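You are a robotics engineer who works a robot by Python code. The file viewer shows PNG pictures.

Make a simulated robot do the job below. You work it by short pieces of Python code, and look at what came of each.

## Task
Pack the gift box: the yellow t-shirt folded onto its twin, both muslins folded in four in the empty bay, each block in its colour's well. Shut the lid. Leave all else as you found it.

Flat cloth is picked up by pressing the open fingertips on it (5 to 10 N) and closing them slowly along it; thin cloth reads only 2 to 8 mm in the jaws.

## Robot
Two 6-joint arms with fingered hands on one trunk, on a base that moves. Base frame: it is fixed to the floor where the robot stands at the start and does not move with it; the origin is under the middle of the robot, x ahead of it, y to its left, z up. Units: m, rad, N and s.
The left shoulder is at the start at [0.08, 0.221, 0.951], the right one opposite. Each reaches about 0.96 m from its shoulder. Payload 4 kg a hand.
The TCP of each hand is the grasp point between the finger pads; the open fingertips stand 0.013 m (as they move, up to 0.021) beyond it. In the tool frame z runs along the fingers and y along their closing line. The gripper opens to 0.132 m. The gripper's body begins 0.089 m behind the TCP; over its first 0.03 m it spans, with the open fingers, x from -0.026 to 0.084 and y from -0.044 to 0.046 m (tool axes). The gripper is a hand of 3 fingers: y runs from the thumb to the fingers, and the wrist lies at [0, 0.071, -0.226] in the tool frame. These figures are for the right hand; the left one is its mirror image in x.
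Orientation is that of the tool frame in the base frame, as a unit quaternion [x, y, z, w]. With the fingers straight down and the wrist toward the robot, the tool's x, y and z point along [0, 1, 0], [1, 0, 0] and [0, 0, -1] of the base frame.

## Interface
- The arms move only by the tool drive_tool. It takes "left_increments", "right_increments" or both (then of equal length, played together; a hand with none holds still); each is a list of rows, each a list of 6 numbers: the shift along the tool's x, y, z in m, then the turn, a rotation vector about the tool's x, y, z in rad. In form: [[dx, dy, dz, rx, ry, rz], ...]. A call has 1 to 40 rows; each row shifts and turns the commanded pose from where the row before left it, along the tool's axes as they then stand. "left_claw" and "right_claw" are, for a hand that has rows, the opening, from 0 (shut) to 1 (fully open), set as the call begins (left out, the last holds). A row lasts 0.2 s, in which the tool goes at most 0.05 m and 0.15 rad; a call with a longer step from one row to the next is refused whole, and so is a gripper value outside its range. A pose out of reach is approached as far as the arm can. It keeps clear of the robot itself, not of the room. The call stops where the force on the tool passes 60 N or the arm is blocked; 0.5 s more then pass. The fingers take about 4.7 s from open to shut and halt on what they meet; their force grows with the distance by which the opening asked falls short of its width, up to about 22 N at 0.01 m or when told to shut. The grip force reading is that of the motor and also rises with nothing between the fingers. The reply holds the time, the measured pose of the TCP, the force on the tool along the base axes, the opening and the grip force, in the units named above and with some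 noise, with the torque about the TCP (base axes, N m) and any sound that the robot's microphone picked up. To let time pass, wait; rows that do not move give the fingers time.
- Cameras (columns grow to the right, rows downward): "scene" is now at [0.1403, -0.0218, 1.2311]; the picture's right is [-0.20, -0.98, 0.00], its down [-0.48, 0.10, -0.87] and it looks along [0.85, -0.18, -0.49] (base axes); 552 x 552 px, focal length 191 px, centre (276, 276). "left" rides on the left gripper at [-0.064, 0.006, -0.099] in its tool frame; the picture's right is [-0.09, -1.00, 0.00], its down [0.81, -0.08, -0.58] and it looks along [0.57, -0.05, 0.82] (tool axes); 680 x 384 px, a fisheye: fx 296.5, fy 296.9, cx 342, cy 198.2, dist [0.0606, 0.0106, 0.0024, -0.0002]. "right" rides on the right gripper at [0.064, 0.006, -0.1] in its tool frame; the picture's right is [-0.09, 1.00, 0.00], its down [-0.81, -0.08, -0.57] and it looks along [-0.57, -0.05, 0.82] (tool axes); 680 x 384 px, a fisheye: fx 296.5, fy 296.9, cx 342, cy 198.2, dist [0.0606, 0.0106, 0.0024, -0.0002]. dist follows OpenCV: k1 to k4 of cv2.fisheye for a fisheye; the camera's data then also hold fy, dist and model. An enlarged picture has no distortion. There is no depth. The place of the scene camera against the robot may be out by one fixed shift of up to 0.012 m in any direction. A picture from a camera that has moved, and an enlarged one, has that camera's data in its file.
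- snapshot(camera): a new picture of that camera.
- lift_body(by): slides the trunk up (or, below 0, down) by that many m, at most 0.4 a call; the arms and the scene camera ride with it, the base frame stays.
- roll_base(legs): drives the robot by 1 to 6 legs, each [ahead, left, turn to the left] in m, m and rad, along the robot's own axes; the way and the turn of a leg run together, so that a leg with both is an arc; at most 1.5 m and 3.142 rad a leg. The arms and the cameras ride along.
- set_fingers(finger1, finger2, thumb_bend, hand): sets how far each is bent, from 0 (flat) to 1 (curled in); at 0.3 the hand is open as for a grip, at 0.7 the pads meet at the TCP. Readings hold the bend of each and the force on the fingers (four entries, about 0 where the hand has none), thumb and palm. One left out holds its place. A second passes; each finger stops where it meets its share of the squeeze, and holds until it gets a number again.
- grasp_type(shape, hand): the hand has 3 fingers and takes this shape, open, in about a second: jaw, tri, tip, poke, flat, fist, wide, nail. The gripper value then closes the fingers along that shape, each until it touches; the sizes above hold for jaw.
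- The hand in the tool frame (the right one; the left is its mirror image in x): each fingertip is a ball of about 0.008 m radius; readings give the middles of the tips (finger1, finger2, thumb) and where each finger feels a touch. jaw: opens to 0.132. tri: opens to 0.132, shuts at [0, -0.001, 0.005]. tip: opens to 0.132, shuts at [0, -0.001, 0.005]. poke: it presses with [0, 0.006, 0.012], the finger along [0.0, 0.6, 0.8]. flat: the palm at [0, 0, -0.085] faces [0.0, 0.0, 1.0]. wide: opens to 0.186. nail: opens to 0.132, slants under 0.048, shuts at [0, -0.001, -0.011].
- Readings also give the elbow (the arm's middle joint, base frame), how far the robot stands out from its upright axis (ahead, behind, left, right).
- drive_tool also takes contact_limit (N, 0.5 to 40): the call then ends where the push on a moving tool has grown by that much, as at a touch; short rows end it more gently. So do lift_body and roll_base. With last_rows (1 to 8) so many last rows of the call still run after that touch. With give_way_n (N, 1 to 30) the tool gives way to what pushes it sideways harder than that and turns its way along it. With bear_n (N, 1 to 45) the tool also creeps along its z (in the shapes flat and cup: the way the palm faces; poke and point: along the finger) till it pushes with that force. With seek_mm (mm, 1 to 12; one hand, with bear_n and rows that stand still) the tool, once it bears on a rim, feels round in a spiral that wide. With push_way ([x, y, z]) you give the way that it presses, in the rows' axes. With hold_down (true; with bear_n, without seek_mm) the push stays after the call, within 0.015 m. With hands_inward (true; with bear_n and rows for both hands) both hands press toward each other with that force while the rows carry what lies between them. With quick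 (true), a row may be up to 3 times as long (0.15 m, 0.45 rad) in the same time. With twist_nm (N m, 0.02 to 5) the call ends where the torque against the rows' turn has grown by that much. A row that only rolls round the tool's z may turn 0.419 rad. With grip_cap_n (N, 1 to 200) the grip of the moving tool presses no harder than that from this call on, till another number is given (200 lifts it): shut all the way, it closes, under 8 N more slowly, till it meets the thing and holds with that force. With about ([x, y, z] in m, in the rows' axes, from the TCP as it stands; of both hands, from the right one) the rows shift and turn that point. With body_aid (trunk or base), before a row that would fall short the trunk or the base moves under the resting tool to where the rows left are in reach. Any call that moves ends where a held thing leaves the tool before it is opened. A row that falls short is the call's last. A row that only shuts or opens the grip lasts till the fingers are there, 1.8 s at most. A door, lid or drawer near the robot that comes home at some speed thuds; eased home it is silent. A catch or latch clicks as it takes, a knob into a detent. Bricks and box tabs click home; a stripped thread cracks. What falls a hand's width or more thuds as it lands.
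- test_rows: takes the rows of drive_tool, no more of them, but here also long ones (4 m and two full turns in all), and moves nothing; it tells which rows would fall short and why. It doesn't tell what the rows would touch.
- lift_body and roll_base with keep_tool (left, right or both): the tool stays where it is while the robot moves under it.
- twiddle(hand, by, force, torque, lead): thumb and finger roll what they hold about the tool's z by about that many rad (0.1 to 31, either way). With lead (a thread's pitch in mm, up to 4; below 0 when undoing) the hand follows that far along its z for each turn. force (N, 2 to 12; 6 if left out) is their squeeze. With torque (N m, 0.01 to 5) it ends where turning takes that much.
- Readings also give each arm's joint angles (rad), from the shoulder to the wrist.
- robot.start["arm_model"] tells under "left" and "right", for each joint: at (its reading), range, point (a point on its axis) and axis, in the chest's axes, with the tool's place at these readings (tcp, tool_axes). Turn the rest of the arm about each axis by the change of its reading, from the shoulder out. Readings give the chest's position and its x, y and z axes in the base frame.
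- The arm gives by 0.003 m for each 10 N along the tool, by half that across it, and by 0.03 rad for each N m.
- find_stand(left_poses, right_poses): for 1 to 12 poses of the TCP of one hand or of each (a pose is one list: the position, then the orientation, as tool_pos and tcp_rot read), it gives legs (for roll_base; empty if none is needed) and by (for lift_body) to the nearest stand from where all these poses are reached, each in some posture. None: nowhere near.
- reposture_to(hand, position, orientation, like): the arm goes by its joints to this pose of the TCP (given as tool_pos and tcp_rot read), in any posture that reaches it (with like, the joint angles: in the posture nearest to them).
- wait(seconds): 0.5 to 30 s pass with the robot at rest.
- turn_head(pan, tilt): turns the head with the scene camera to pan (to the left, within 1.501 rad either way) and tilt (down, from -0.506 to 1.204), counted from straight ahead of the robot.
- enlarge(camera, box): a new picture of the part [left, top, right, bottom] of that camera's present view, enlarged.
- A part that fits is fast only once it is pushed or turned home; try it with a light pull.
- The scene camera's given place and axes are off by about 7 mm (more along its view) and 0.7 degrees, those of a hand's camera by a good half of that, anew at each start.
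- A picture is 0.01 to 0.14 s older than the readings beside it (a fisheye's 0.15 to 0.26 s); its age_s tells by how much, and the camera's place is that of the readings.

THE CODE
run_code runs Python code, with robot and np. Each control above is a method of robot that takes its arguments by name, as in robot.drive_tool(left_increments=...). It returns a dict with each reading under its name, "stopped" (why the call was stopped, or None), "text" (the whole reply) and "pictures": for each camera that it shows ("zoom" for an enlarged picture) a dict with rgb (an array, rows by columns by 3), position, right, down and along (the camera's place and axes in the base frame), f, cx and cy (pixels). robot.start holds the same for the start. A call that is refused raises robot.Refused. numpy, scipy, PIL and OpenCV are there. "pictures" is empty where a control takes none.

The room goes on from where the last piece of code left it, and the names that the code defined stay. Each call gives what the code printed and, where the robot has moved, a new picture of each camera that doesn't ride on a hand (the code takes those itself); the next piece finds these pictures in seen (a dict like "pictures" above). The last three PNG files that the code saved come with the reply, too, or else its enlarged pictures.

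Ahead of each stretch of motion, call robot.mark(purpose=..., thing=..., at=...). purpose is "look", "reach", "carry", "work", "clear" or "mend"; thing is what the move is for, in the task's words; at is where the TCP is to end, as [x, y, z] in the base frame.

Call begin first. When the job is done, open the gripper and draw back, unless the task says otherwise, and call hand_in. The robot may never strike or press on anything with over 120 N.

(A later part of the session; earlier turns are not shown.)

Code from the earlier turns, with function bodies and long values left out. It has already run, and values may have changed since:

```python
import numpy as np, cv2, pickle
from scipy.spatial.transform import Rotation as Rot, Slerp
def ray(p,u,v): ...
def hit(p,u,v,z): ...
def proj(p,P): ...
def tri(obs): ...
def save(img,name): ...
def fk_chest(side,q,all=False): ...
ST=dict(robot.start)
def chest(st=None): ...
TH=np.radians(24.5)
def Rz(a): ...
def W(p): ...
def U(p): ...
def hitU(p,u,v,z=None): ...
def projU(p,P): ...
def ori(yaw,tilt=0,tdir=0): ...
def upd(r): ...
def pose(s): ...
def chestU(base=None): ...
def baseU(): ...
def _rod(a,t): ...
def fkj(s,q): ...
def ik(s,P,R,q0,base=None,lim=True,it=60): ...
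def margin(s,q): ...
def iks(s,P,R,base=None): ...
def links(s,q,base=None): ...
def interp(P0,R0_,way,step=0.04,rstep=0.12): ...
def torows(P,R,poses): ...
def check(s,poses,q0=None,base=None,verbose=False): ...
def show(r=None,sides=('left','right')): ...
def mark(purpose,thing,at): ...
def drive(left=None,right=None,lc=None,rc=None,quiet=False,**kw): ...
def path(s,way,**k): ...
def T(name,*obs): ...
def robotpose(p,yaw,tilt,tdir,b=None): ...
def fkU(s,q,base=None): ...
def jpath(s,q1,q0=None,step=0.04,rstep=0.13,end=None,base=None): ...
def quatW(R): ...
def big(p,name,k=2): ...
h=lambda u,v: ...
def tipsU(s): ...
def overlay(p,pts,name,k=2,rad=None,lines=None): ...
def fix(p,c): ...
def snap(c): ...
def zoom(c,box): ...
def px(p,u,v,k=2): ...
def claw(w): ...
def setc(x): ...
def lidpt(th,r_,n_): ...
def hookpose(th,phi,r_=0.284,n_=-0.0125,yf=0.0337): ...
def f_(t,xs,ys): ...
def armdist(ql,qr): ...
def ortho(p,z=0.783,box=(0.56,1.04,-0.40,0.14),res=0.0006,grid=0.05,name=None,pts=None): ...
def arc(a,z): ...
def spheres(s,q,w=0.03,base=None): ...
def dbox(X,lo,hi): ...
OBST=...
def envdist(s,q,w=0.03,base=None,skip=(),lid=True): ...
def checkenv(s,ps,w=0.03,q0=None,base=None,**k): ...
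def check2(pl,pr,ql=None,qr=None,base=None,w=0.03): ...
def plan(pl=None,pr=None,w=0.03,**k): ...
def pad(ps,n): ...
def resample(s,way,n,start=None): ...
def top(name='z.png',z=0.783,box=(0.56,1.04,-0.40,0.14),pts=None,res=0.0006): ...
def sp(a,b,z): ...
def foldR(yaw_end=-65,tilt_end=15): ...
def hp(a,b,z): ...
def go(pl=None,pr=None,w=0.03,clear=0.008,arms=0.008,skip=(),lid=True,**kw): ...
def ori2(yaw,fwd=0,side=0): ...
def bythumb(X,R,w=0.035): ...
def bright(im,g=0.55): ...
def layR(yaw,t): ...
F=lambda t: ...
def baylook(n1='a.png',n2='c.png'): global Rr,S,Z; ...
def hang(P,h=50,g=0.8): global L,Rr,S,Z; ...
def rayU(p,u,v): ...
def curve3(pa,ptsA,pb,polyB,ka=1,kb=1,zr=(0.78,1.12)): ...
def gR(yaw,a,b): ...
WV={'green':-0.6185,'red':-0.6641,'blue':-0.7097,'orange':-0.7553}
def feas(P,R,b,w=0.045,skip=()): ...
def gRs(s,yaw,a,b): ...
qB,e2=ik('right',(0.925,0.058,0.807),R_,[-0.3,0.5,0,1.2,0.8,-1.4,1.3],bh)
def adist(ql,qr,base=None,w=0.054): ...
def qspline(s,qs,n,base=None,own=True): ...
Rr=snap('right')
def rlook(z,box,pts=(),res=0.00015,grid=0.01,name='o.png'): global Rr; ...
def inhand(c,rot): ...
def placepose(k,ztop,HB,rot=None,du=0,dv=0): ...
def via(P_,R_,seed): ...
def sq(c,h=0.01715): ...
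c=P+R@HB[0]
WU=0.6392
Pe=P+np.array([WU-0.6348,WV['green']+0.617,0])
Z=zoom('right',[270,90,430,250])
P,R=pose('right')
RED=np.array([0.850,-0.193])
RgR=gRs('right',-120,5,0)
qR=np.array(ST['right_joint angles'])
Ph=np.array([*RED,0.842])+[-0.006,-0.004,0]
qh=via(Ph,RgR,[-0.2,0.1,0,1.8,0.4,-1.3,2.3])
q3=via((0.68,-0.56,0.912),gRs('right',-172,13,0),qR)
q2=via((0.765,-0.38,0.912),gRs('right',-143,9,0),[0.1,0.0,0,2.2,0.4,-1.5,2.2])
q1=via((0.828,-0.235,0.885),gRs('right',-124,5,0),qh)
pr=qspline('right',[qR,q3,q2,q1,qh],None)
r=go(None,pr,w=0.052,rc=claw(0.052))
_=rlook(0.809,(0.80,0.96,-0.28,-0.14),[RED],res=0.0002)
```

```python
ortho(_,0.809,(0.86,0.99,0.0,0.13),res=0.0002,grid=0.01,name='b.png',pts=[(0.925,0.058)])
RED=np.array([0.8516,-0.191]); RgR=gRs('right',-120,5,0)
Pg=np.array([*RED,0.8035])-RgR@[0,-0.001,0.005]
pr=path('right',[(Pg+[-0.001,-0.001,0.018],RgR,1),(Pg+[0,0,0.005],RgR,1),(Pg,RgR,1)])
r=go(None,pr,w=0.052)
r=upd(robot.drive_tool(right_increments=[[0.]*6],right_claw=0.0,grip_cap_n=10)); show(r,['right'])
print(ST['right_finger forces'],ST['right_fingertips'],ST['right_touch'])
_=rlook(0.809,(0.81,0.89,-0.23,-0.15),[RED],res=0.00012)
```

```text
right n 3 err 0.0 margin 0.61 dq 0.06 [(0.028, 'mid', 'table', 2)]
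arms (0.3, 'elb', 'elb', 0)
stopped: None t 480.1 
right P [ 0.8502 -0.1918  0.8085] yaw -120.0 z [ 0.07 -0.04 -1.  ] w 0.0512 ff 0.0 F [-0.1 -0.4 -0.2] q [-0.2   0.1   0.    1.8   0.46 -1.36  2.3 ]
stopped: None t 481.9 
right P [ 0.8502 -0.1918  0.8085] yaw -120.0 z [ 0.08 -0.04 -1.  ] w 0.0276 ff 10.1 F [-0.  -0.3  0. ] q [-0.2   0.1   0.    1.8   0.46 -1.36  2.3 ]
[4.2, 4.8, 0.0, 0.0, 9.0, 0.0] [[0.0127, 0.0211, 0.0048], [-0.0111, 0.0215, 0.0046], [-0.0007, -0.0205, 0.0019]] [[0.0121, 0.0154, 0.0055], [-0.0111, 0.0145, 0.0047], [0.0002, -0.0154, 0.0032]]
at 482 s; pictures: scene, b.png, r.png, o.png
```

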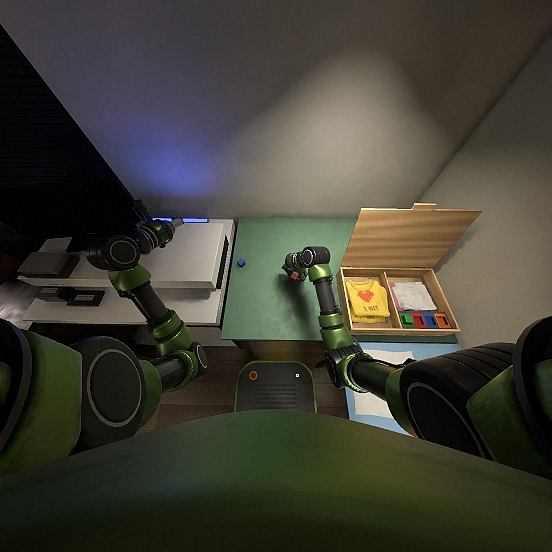

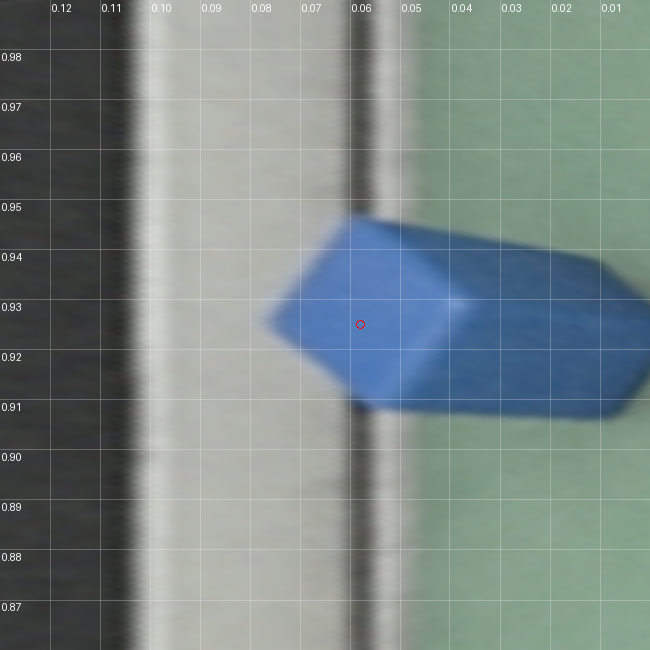

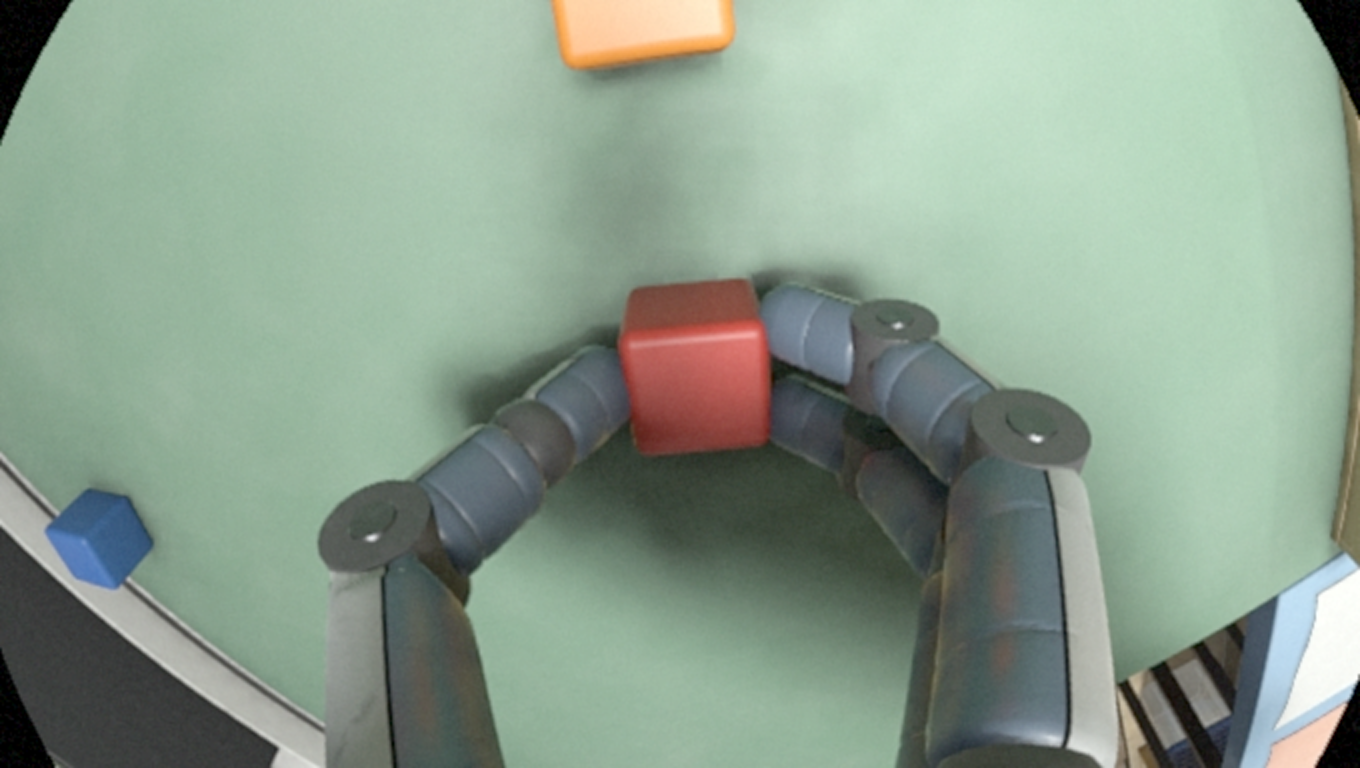

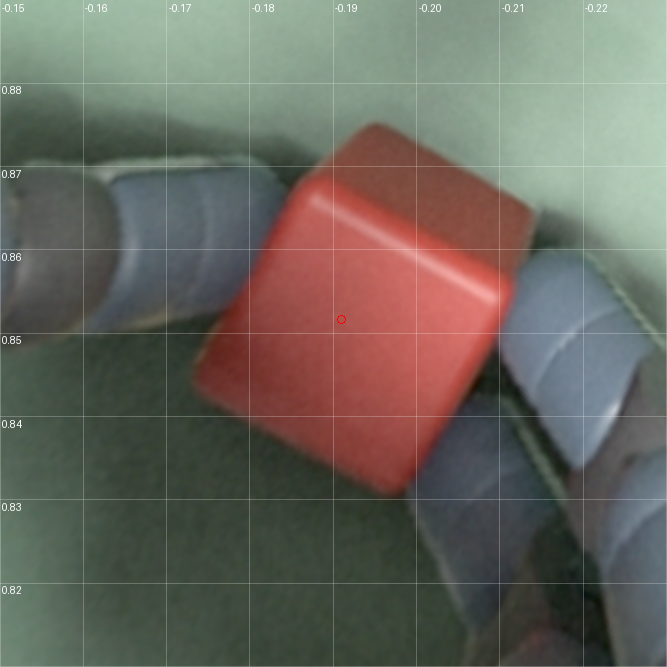

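```python
def placepose(k,ztop,HB,rot=0):
    t,Rb=HB
    best=min(((np.linalg.norm(Rot.from_matrix((Rz(np.radians(a+rot))@Rb.T).T@ori(180)).as_rotvec()),a) for a in (0,90,180,270)))[1]
    R=Rz(np.radians(best+rot))@Rb.T
    return np.array([WU,WV[k],ztop])-R@t,R
WV['red']=-0.6637
HB=inhand((0.8498,-0.1924),-29.5); print(HB[0])
Pw,Rw=placepose('red',0.89,HB); print(Pw)
qR=np.array(ST['right_joint angles']); P,R=pose('right')
qw=via(Pw,Rw,[1.06,0.0,0,2.15,0.53,-1.6,2.24])
q0_=via(P+[-0.004,-0.003,0.035],R,qR)
q1=via((0.825,-0.25,0.895),gRs('right',-127,5,0),qR)
q2=via((0.765,-0.38,0.915),gRs('right',-143,5,0),[0.1,0.0,0,2.2,0.4,-1.5,2.2])
q3=via((0.67,-0.61,0.912),gRs('right',-174,5,0),qw)
pr=qspline('right',[qR,q0_,q1,q2,q3,qw],None)
print([p_[0].round(3).tolist() for p_ in pr])
mark('carry','red block',Pw+[0,0,-0.026])
r=go(None,pr,w=0.03)
def wellcheck(k,ks):
    global c
    P,R=pose('right'); c=P+R@HB[0]; print('block top by model',c.round(4))
    Rb_=rlook(0.839,(0.60,0.68,WV[k]-0.085,WV[k]+0.025),sum([sq((WU,WV[j])) for j in ks],[]),res=0.00012)
    ortho(Rb_,c[2],(0.61,0.67,WV[k]-0.03,WV[k]+0.03),res=0.0001,grid=0.01,name='b.png',pts=sq(c,0.015))
wellcheck('red',('red','blue'))
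```

```text
[-0.      0.0008 -0.0005]
[ 0.64   -0.6638  0.8895]
[[0.844, -0.199, 0.851], [0.832, -0.229, 0.881], [0.82, -0.267, 0.9], [0.8, -0.306, 0.909], [0.779, -0.345, 0.913], [0.764, -0.387, 0.914], [0.755, -0.43, 0.914], [0.742, -0.472, 0.914], [0.726, -0.514, 0.915], [0.706, -0.554, 0.914], [0.683, -0.591, 0.913], [0.659, -0.628, 0.907], [0.64, -0.664, 0.889]]
right n 13 err 0.0 margin 0.27 dq 0.12 [(0.019, 'tip', 'bF', 12), (0.039, 'tip', 'bL', 5), (0.054, 'cam', 'lid', 3)]
arms (0.3, 'elb', 'elb', 0)
stopped: None t 485.5 
right P [ 0.6406 -0.6643  0.8906] yaw 179.7 z [ 0.   -0.09 -1.  ] w 0.0277 ff 10.4 F [-0.4 -0.4 -0.1] q [ 1.08  0.04  0.    2.12  0.56 -1.69  2.25]
block top by model [ 0.6398 -0.6642  0.8911]
at 486 s; pictures: scene, r.png, o.png, b.png
```

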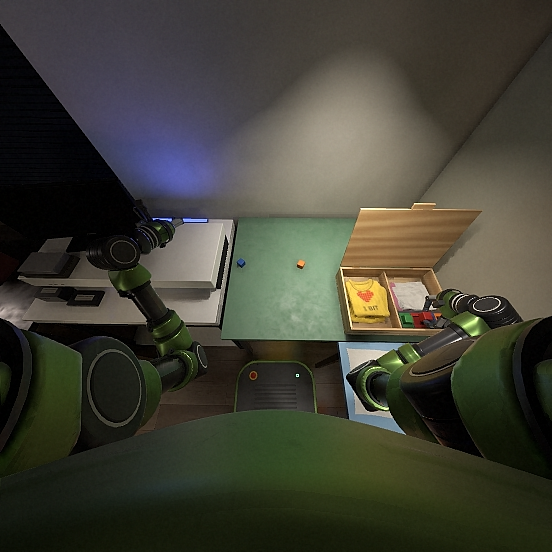

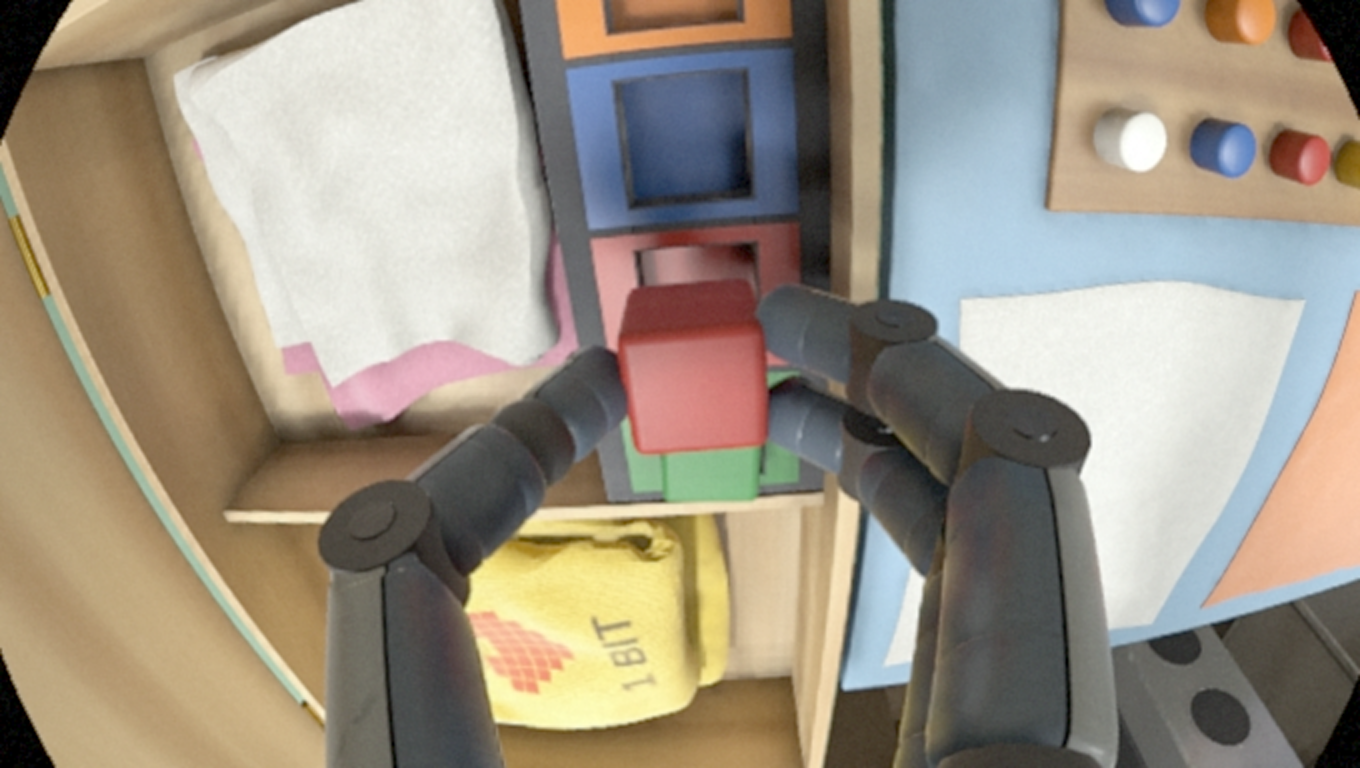

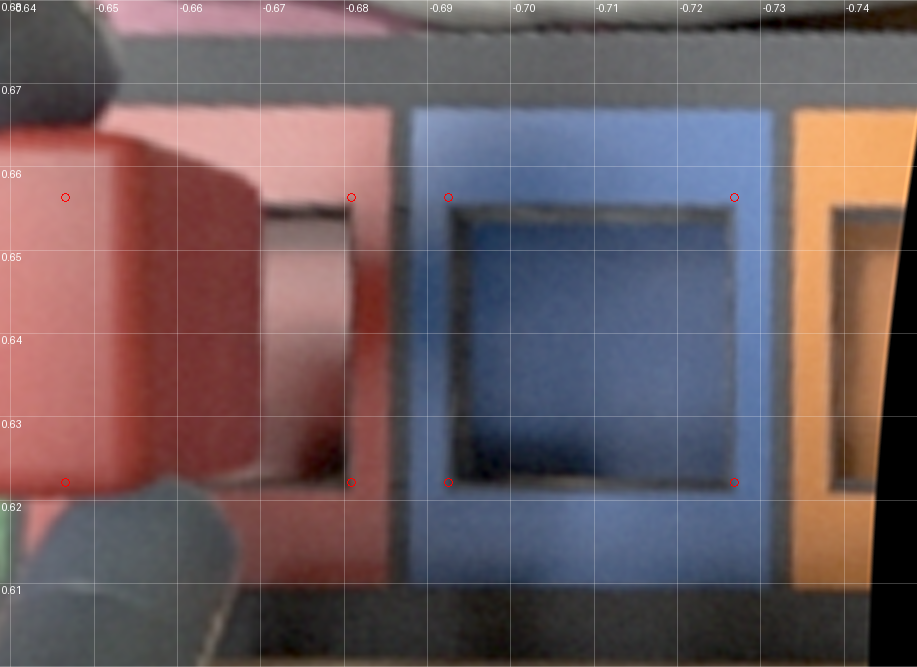

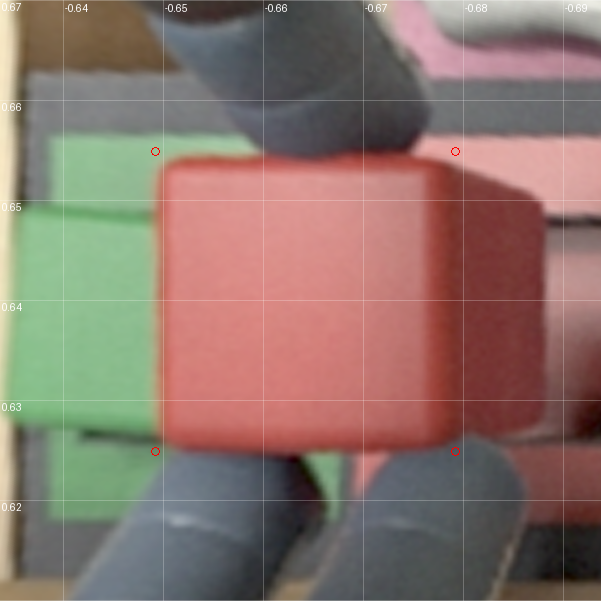

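```python
def sink(shift,z=0.8635):
    P,R=pose('right'); Pe=P+np.array([*shift,0]); Pe[2]=z
    pr=path('right',[(Pe+[0,0,0.014],R,1),(Pe+[0,0,0.007],R,1),(Pe,R,2)])
    r=go(None,pr,w=0.028,skip=('wells',),clear=-0.001,contact_limit=4)
    Z=zoom('right',[270,90,430,250]); save(bright(Z['rgb'],0.65),'z.png'); print(ST['right_touch'],ST['right_finger forces'])
    return r
r=sink((-0.0011,0.0006))
```

```text
right n 4 err 0.0001 margin 0.36 dq 0.04 [(0.005, 'mid', 'bF', 3)]
arms (0.365, 'elb', 'elb', 3)
stopped: None t 487.3 
right P [ 0.6394 -0.6623  0.8635] yaw 179.7 z [-0.   -0.09 -1.  ] w 0.0277 ff 10.0 F [-0.1 -0.7 -0.6] q [ 1.08  0.    0.    2.08  0.56 -1.62  2.21]
[[0.012, 0.0148, 0.0047], [-0.011, 0.0155, 0.005], [-0.0001, -0.0153, 0.0034]] [4.8, 4.8, 0.1, 0.0, 9.4, 0.0]
at 487 s; pictures: scene, z.png
```

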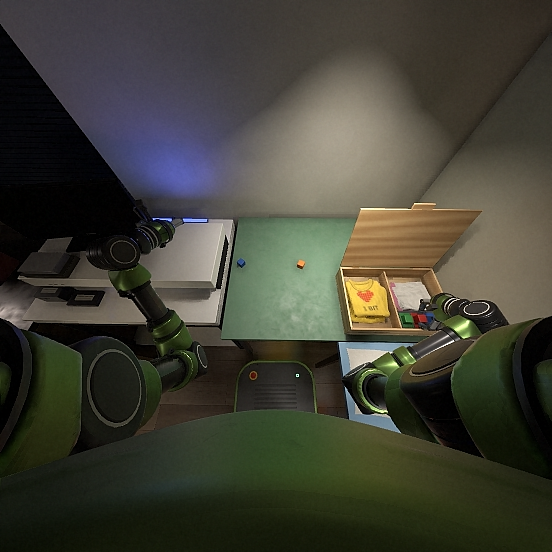

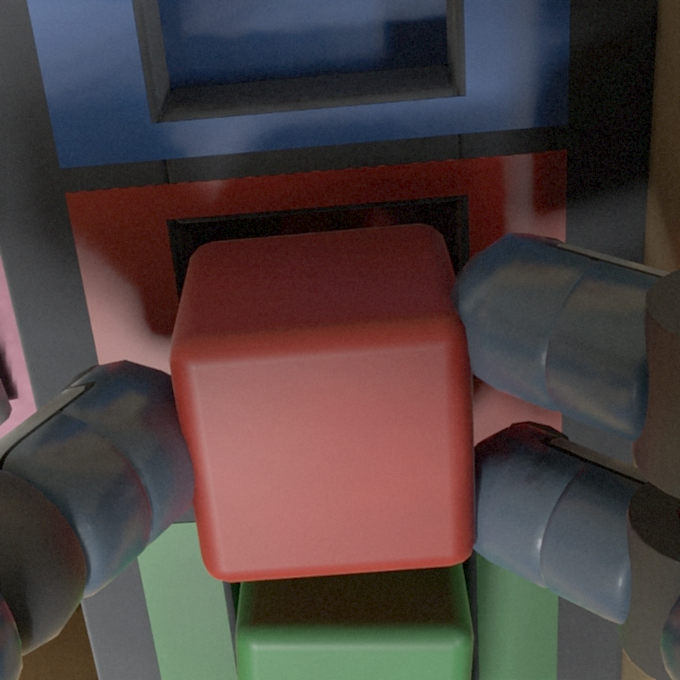

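```python
mark('clear','red block',pose('right')[0]+[0,0,0.03])
r=upd(robot.drive_tool(right_increments=[[0.]*6],right_claw=claw(0.036))); show(r,['right'])
Z=zoom('right',[270,90,430,250]); save(bright(Z['rgb'],0.65),'z.png'); print(ST['right_touch'],ST['right_finger forces'])
BLU=np.array([0.9275,0.057]); qLp=np.array(ST['left_joint angles'])
for yaw in (-129,-39):
  for a,b in ((0,0),(5,0),(10,0),(15,0),(8,8)):
    R_=gRs('right',yaw,a,b); P_=np.array([*BLU,0.8035])-R_@[0,0,0.005]
    q,e=ik('right',P_,R_,[-0.5,0.5,0,1.2,0.3,-1.2,2.6] if yaw<-90 else qB); print(yaw,a,b,round(e,4),q.round(2),round(margin('right',q),2),checkenv('right',[(P_,R_)],0.05,q0=q),adist(qLp,q))
top('t.png',0.809,(0.86,0.99,0.0,0.14),pts=[BLU],res=0.00025);
```

```text
stopped: None t 488.4 
right P [ 0.6396 -0.6622  0.8636] yaw 179.7 z [ 0.   -0.09 -1.  ] w 0.0358 ff 0.1 F [ 0.2 -0.6  0.2] q [ 1.08  0.    0.    2.08  0.56 -1.62  2.21]
[None, [-0.0121, 0.0376, 0.0032], None] [0.1, 0.2, 0.1, 0.0, 0.0, 0.0]
-129 0 0 0.0002 [-0.59  0.61  0.    1.04  0.22 -0.98  2.79] 0.21 [(0.012, 'tknu', 'shelf', 0)] (0.127, 'tknu', 'wrist')
-129 5 0 0.0 [-0.62  0.59  0.    1.07  0.12 -0.97  2.82] 0.18 [(0.009, 'tknu', 'shelf', 0)] (0.118, 'tknu', 'wrist')
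-129 10 0 0.0 [-0.66  0.58  0.    1.09  0.02 -0.95  2.85] 0.15 [(0.007, 'tknu', 'shelf', 0)] (0.112, 'tknu', 'wrist')
-129 15 0 0.0 [-0.69  0.56  0.    1.1  -0.09 -0.93  2.88] 0.12 [(0.005, 'tknu', 'shelf', 0)] (0.11, 'tknu', 'wrist')
-129 8 8 0.0 [-0.66  0.7   0.    0.89  0.   -1.02  2.88] 0.13 [(0.003, 'body', 'shelf', 0)] (0.087, 'tknu', 'wrist')
-39 0 0 0.0249 [-0.52  1.14  0.    0.03  0.63 -1.48  1.05] 0.0 [(0.014, 'cam', 'shelf', 0)] (0.139, 'tknu', 'wrist')
-39 5 0 0.0044 [-0.51  1.01  0.    0.29  0.67 -1.53  1.06] 0.26 [(0.012, 'cam', 'shelf', 0)] (0.149, 'tknu', 'wrist')
-39 10 0 0.0002 [-0.5   0.86  0.    0.57  0.7  -1.58  1.08] 0.42 [(0.018, 'cam', 'shelf', 0)] (0.159, 'tknu', 'wrist')
-39 15 0 0.0001 [-0.49  0.76  0.    0.75  0.73 -1.59  1.06] 0.42 [(0.023, 'tmid', 'desk', 0)] (0.17, 'tknu', 'wrist')
-39 8 8 0.0 [-0.55  0.82  0.    0.68  0.57 -1.57  1.18] 0.44 [(0.005, 'cam', 'shelf', 0)] (0.126, 'tknu', 'wrist')
at 488 s; pictures: scene, z.png, t.png
```

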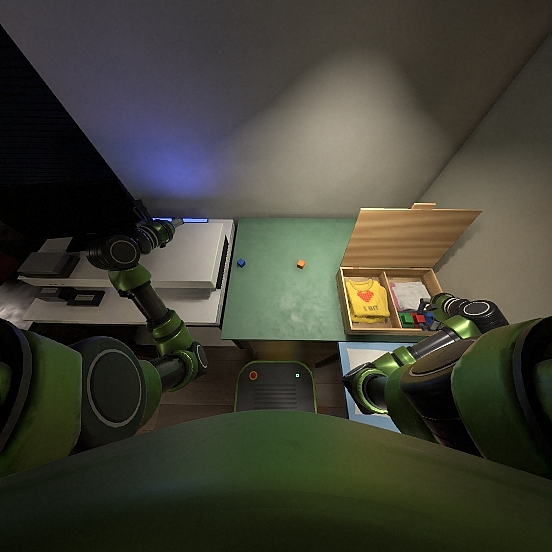

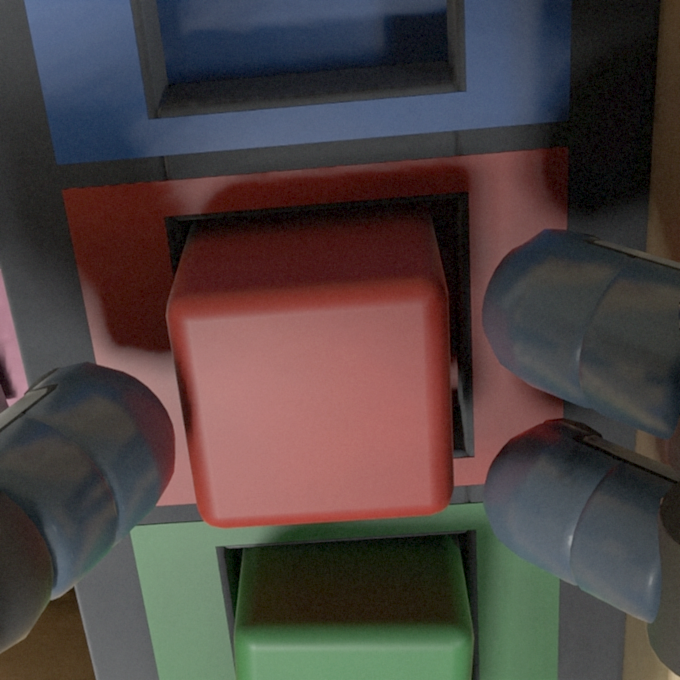

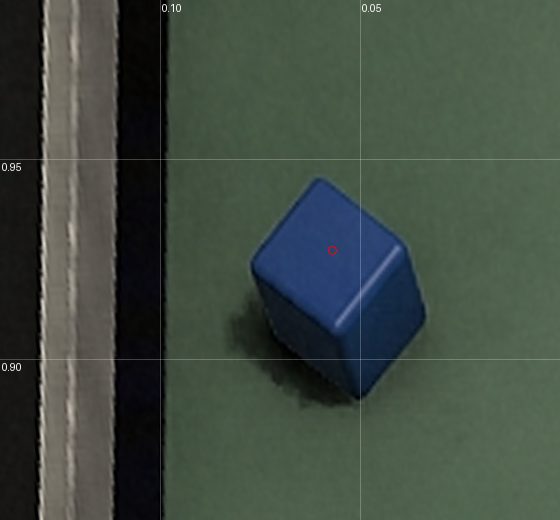

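```python
P,R=pose('right')
r=drive(right=path('right',[(P+[0.001,0,0.008],R,1),(P+[0.003,0.002,0.028],R,1)]))
BLU=np.array([0.927,0.0575]); RgB=gRs('right',-128.5,0,0)
qR=np.array(ST['right_joint angles'])
Ph=np.array([*BLU,0.842])+[-0.008,-0.016,0]
qh=via(Ph,RgB,[-0.59,0.61,0,1.04,0.22,-0.98,2.79])
q3=via((0.68,-0.60,0.912),gRs('right',-173,5,0),qR)
q2=via((0.765,-0.38,0.912),gRs('right',-148,5,0),[0.1,0.0,0,2.2,0.4,-1.5,2.2])
q1=via((0.87,-0.08,0.89),gRs('right',-130,2,0),qh)
pr=qspline('right',[qR,q3,q2,q1,qh],None)
print([p_[0].round(3).tolist() for p_ in pr])
mark('reach','blue block',(*BLU,0.8085))
r=go(None,pr,w=0.047,rc=claw(0.047))
_=rlook(0.809,(0.87,0.99,0.0,0.14),[BLU],res=0.0002)
```

```text
stopped: None t 489.2 
right P [ 0.6424 -0.6603  0.8919] yaw 179.7 z [ 0.   -0.09 -1.  ] w 0.0371 ff 0.0 F [ 0.1 -0.9 -0.6] q [ 1.06  0.03  0.    2.13  0.56 -1.68  2.26]
[[0.665, -0.626, 0.905], [0.688, -0.59, 0.911], [0.709, -0.553, 0.912], [0.728, -0.515, 0.912], [0.743, -0.474, 0.912], [0.754, -0.433, 0.911], [0.764, -0.391, 0.911], [0.774, -0.349, 0.911], [0.788, -0.309, 0.908], [0.805, -0.27, 0.905], [0.821, -0.23, 0.902], [0.835, -0.19, 0.899], [0.849, -0.149, 0.896], [0.861, -0.108, 0.893], [0.874, -0.068, 0.888], [0.887, -0.028, 0.878], [0.899, 0.011, 0.864], [0.919, 0.042, 0.842]]
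right n 18 err 0.0 margin 0.2 dq 0.21 [(0.027, 'tknu', 'shelf', 17), (0.036, 'tip', 'bL', 6), (0.04, 'tip', 'bF', 0)]
arms (0.131, 'tknu', 'wrist', 17)
stopped: None t 494.0 
right P [0.9217 0.0405 0.8413] yaw -128.8 z [ 0. -0. -1.] w 0.0477 ff 0.0 F [-0.5 -0.6 -0.2] q [-0.57  0.56  0.    1.23  0.22 -1.12  2.8 ]
at 494 s; pictures: scene, r.png, o.png
```

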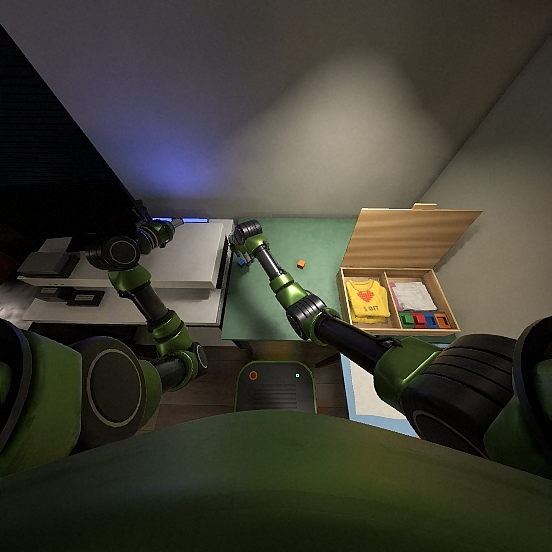

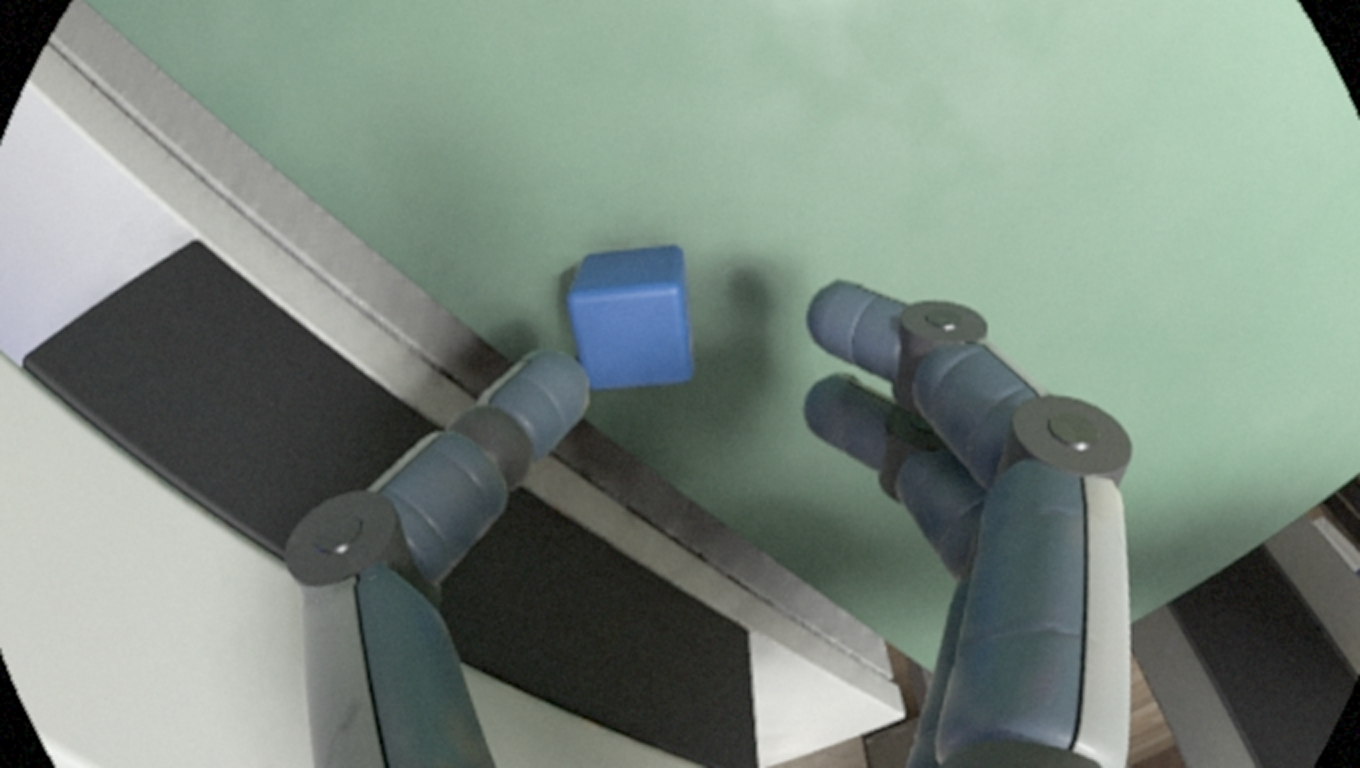

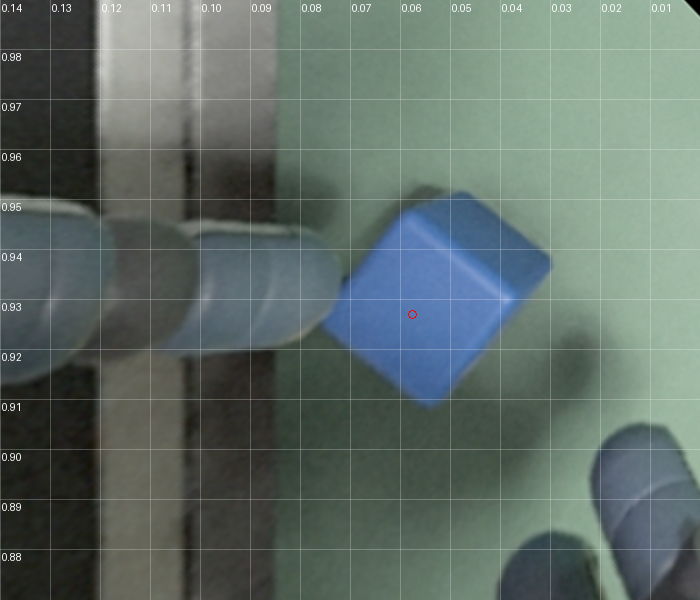

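```python
BLU=np.array([0.9283,0.056]); RgB=gRs('right',-129.4,0,0)
Pg=np.array([*BLU,0.8035])-RgB@[0,-0.001,0.005]
pr=path('right',[(Pg+[-0.001,-0.002,0.02],RgB,1),(Pg+[0,0,0.008],RgB,1),(Pg,RgB,1)])
r=go(None,pr,w=0.047,contact_limit=4)
assert not r['stopped']
r=upd(robot.drive_tool(right_increments=[[0.]*6],right_claw=0.0,grip_cap_n=10)); show(r,['right'])
print(ST['right_finger forces'],ST['right_fingertips'],ST['right_touch'])
_=rlook(0.809,(0.89,0.97,0.015,0.095),[BLU],res=0.00012)
```

```text
right n 3 err 0.0001 margin 0.19 dq 0.11 [(0.014, 'tknu', 'shelf', 1)]
arms (0.124, 'tknu', 'wrist', 0)
stopped: None t 496.4 
right P [0.927  0.055  0.8085] yaw -129.3 z [-0.  0. -1.] w 0.0477 ff 0.0 F [-0.6 -0.9  0.1] q [-0.59  0.59  0.    1.07  0.22 -1.    2.8 ]
stopped: None t 498.2 
right P [0.927  0.055  0.8085] yaw -129.3 z [-0.  0. -1.] w 0.0273 ff 9.9 F [-1. -1.  0.] q [-0.59  0.59  0.    1.07  0.22 -1.    2.8 ]
[4.9, 4.3, 0.0, 0.1, 9.1, 0.0] [[0.012, 0.0197, 0.0051], [-0.0126, 0.0204, 0.005], [0.0004, -0.0219, 0.003]] [[0.0116, 0.0145, 0.0049], [-0.0127, 0.0148, 0.0046], [0.0, -0.015, 0.0026]]
at 498 s; pictures: scene, r.png, o.png
```

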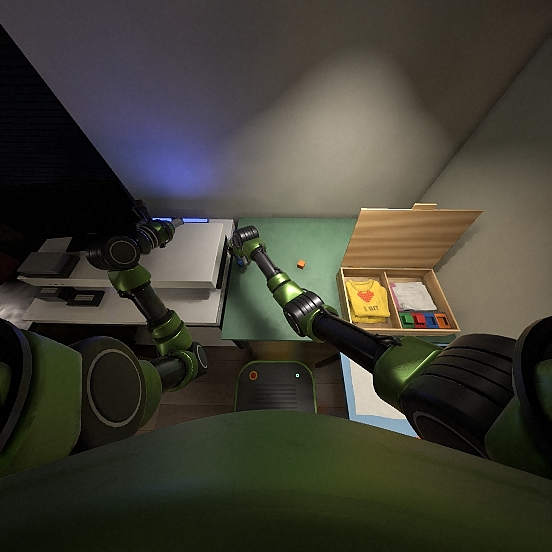

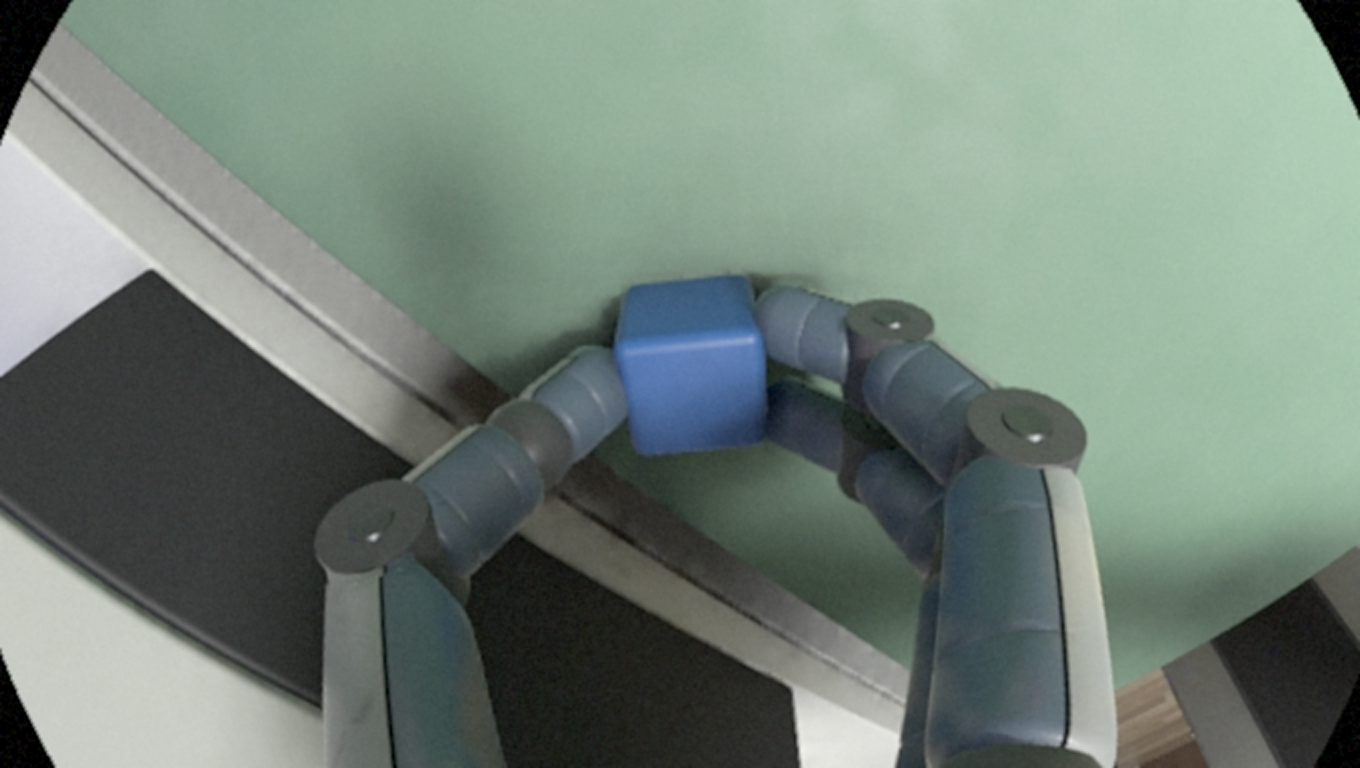

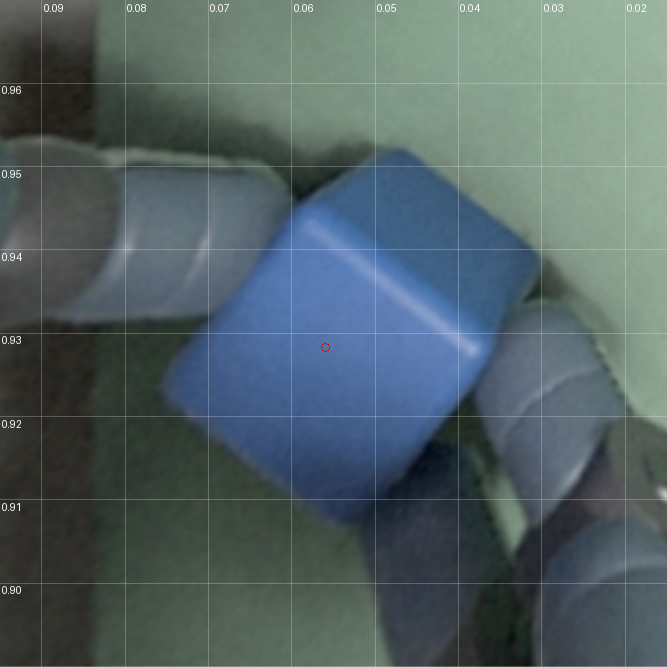

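```python
WU=0.6385; WV['blue']=-0.7097
HB=inhand((0.9259,0.0557),51.8); print(HB[0])
Pw,Rw=placepose('blue',0.89,HB); print(Pw)
qR=np.array(ST['right_joint angles']); P,R=pose('right')
qw=via(Pw,Rw,[1.12,0.1,0,2.05,0.56,-1.68,2.18])
q0_=via(P+[-0.005,-0.012,0.035],R,qR)
q1=via((0.865,-0.09,0.895),gRs('right',-131,0,0),qR)
q2=via((0.765,-0.38,0.915),gRs('right',-145,2,0),[0.1,0.0,0,2.2,0.4,-1.5,2.2])
q3=via((0.67,-0.65,0.912),gRs('right',-174,1,0),qw)
pr=qspline('right',[qR,q0_,q1,q2,q3,qw],None)
print([p_[0].round(3).tolist() for p_ in pr])
mark('carry','blue block',Pw+[0,0,-0.026])
r=go(None,pr,w=0.03)
wellcheck('blue',('blue','orange'))
```

```text
[-0.0013  0.0002 -0.0005]
[ 0.6387 -0.711   0.8895]
[[0.923, 0.04, 0.848], [0.91, 0.007, 0.873], [0.893, -0.03, 0.884], [0.875, -0.069, 0.891], [0.859, -0.109, 0.896], [0.846, -0.15, 0.9], [0.832, -0.191, 0.903], [0.817, -0.232, 0.906], [0.802, -0.272, 0.909], [0.786, -0.312, 0.912], [0.772, -0.353, 0.914], [0.763, -0.395, 0.914], [0.755, -0.438, 0.915], [0.746, -0.48, 0.916], [0.733, -0.521, 0.916], [0.718, -0.562, 0.916], [0.699, -0.601, 0.915], [0.678, -0.638, 0.913], [0.656, -0.675, 0.905], [0.639, -0.711, 0.889]]
right n 20 err 0.0 margin 0.19 dq 0.19 [(0.019, 'tip', 'bF', 19), (0.034, 'tknu', 'shelf', 0), (0.04, 'tip', 'bL', 11)]
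arms (0.137, 'tknu', 'wrist', 0)
stopped: None t 502.8 
right P [ 0.638  -0.7127  0.8904] yaw 178.8 z [ 0.    0.01 -1.  ] w 0.0276 ff 10.5 F [-0.2 -0.5 -0.2] q [ 1.16  0.18  0.    1.94  0.64 -1.74  2.25]
block top by model [ 0.6378 -0.7115  0.8909]
at 503 s; pictures: scene, r.png, o.png, b.png
```

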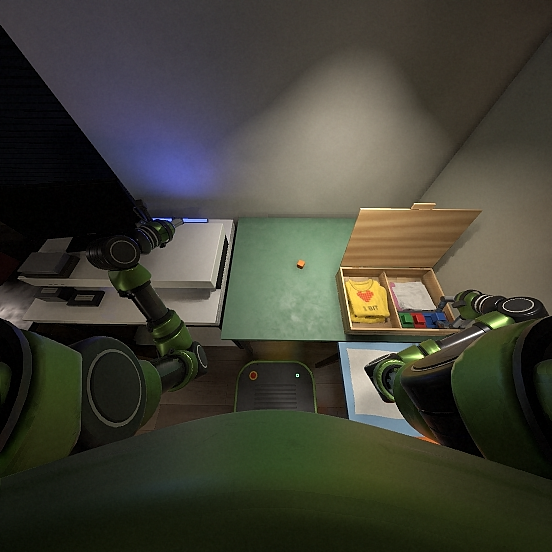

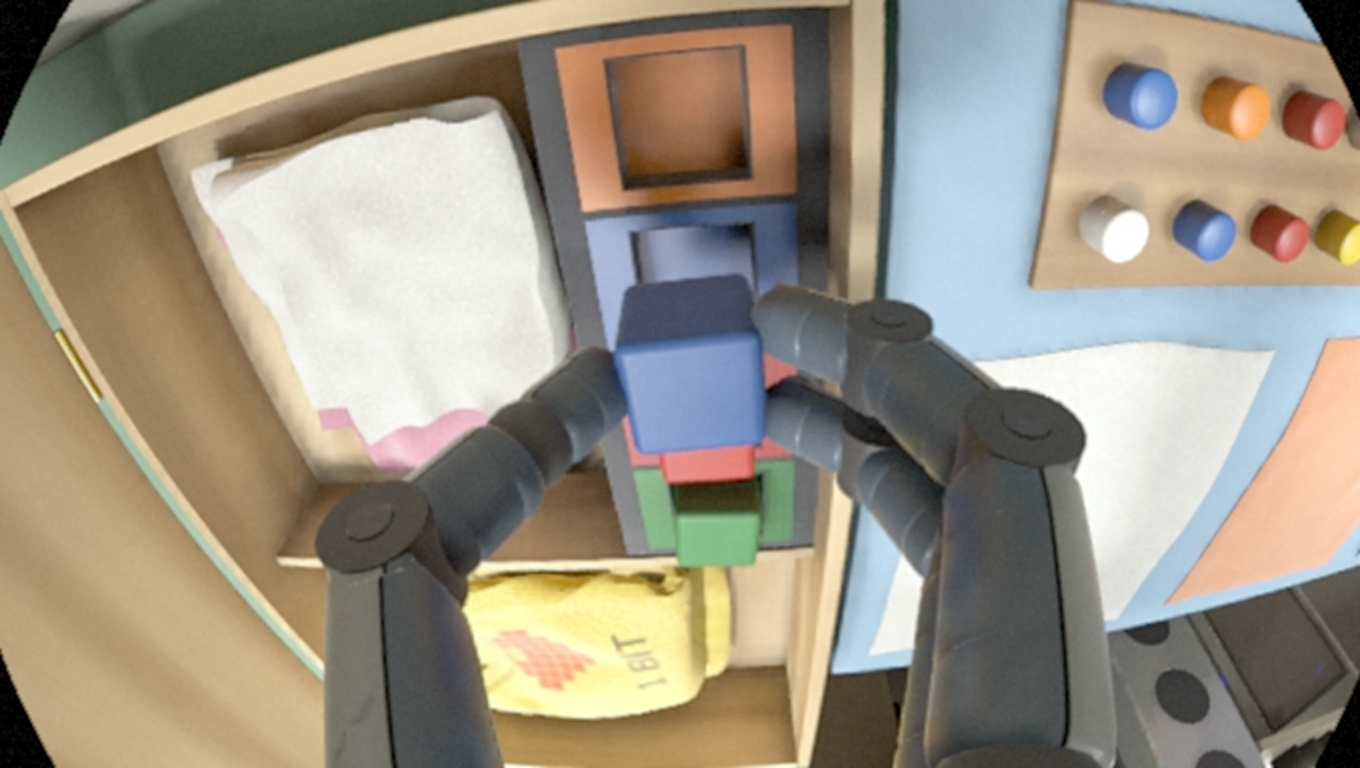

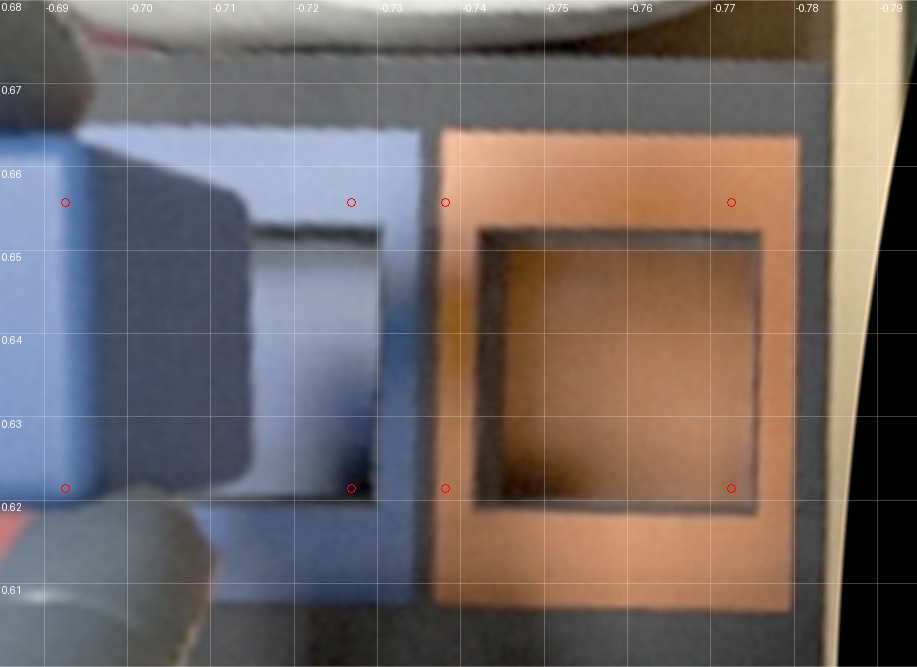

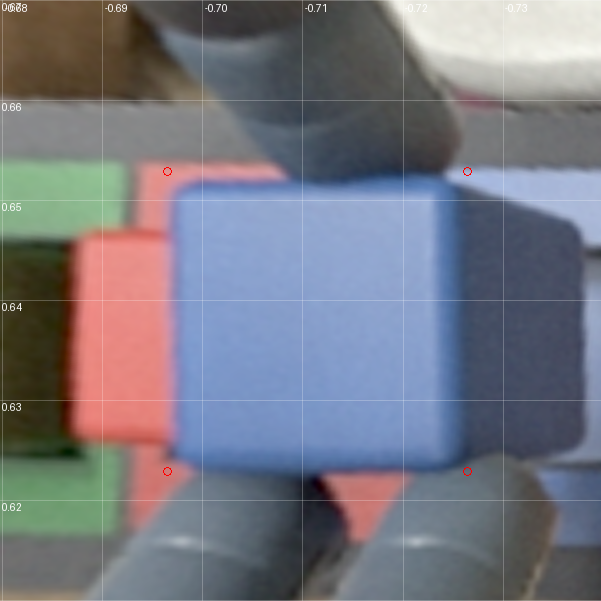

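```python
Ro_=Rr
wellcheck('blue',('blue','orange'))
print(Ro_['raw']['position'],Rr['raw']['position'],Ro_['raw']['along'],Rr['raw']['along'],Rr.get('age_s'))
P,R=pose('right'); print(W(P+R@[0.064,0.006,-0.1]), Rz(TH)@R@[-0.57,-0.05,0.82])
```

```text
block top by model [ 0.6378 -0.7115  0.8909]
[ 0.8954 -0.4459  0.9901] [ 0.8954 -0.4459  0.9901] [-0.1776  0.5531 -0.8139] [-0.1776  0.5531 -0.8139] 0.237
[ 0.8959 -0.4459  0.99  ] [-0.1792  0.5493 -0.8161]
at 503 s; pictures: r.png, o.png, b.png
```

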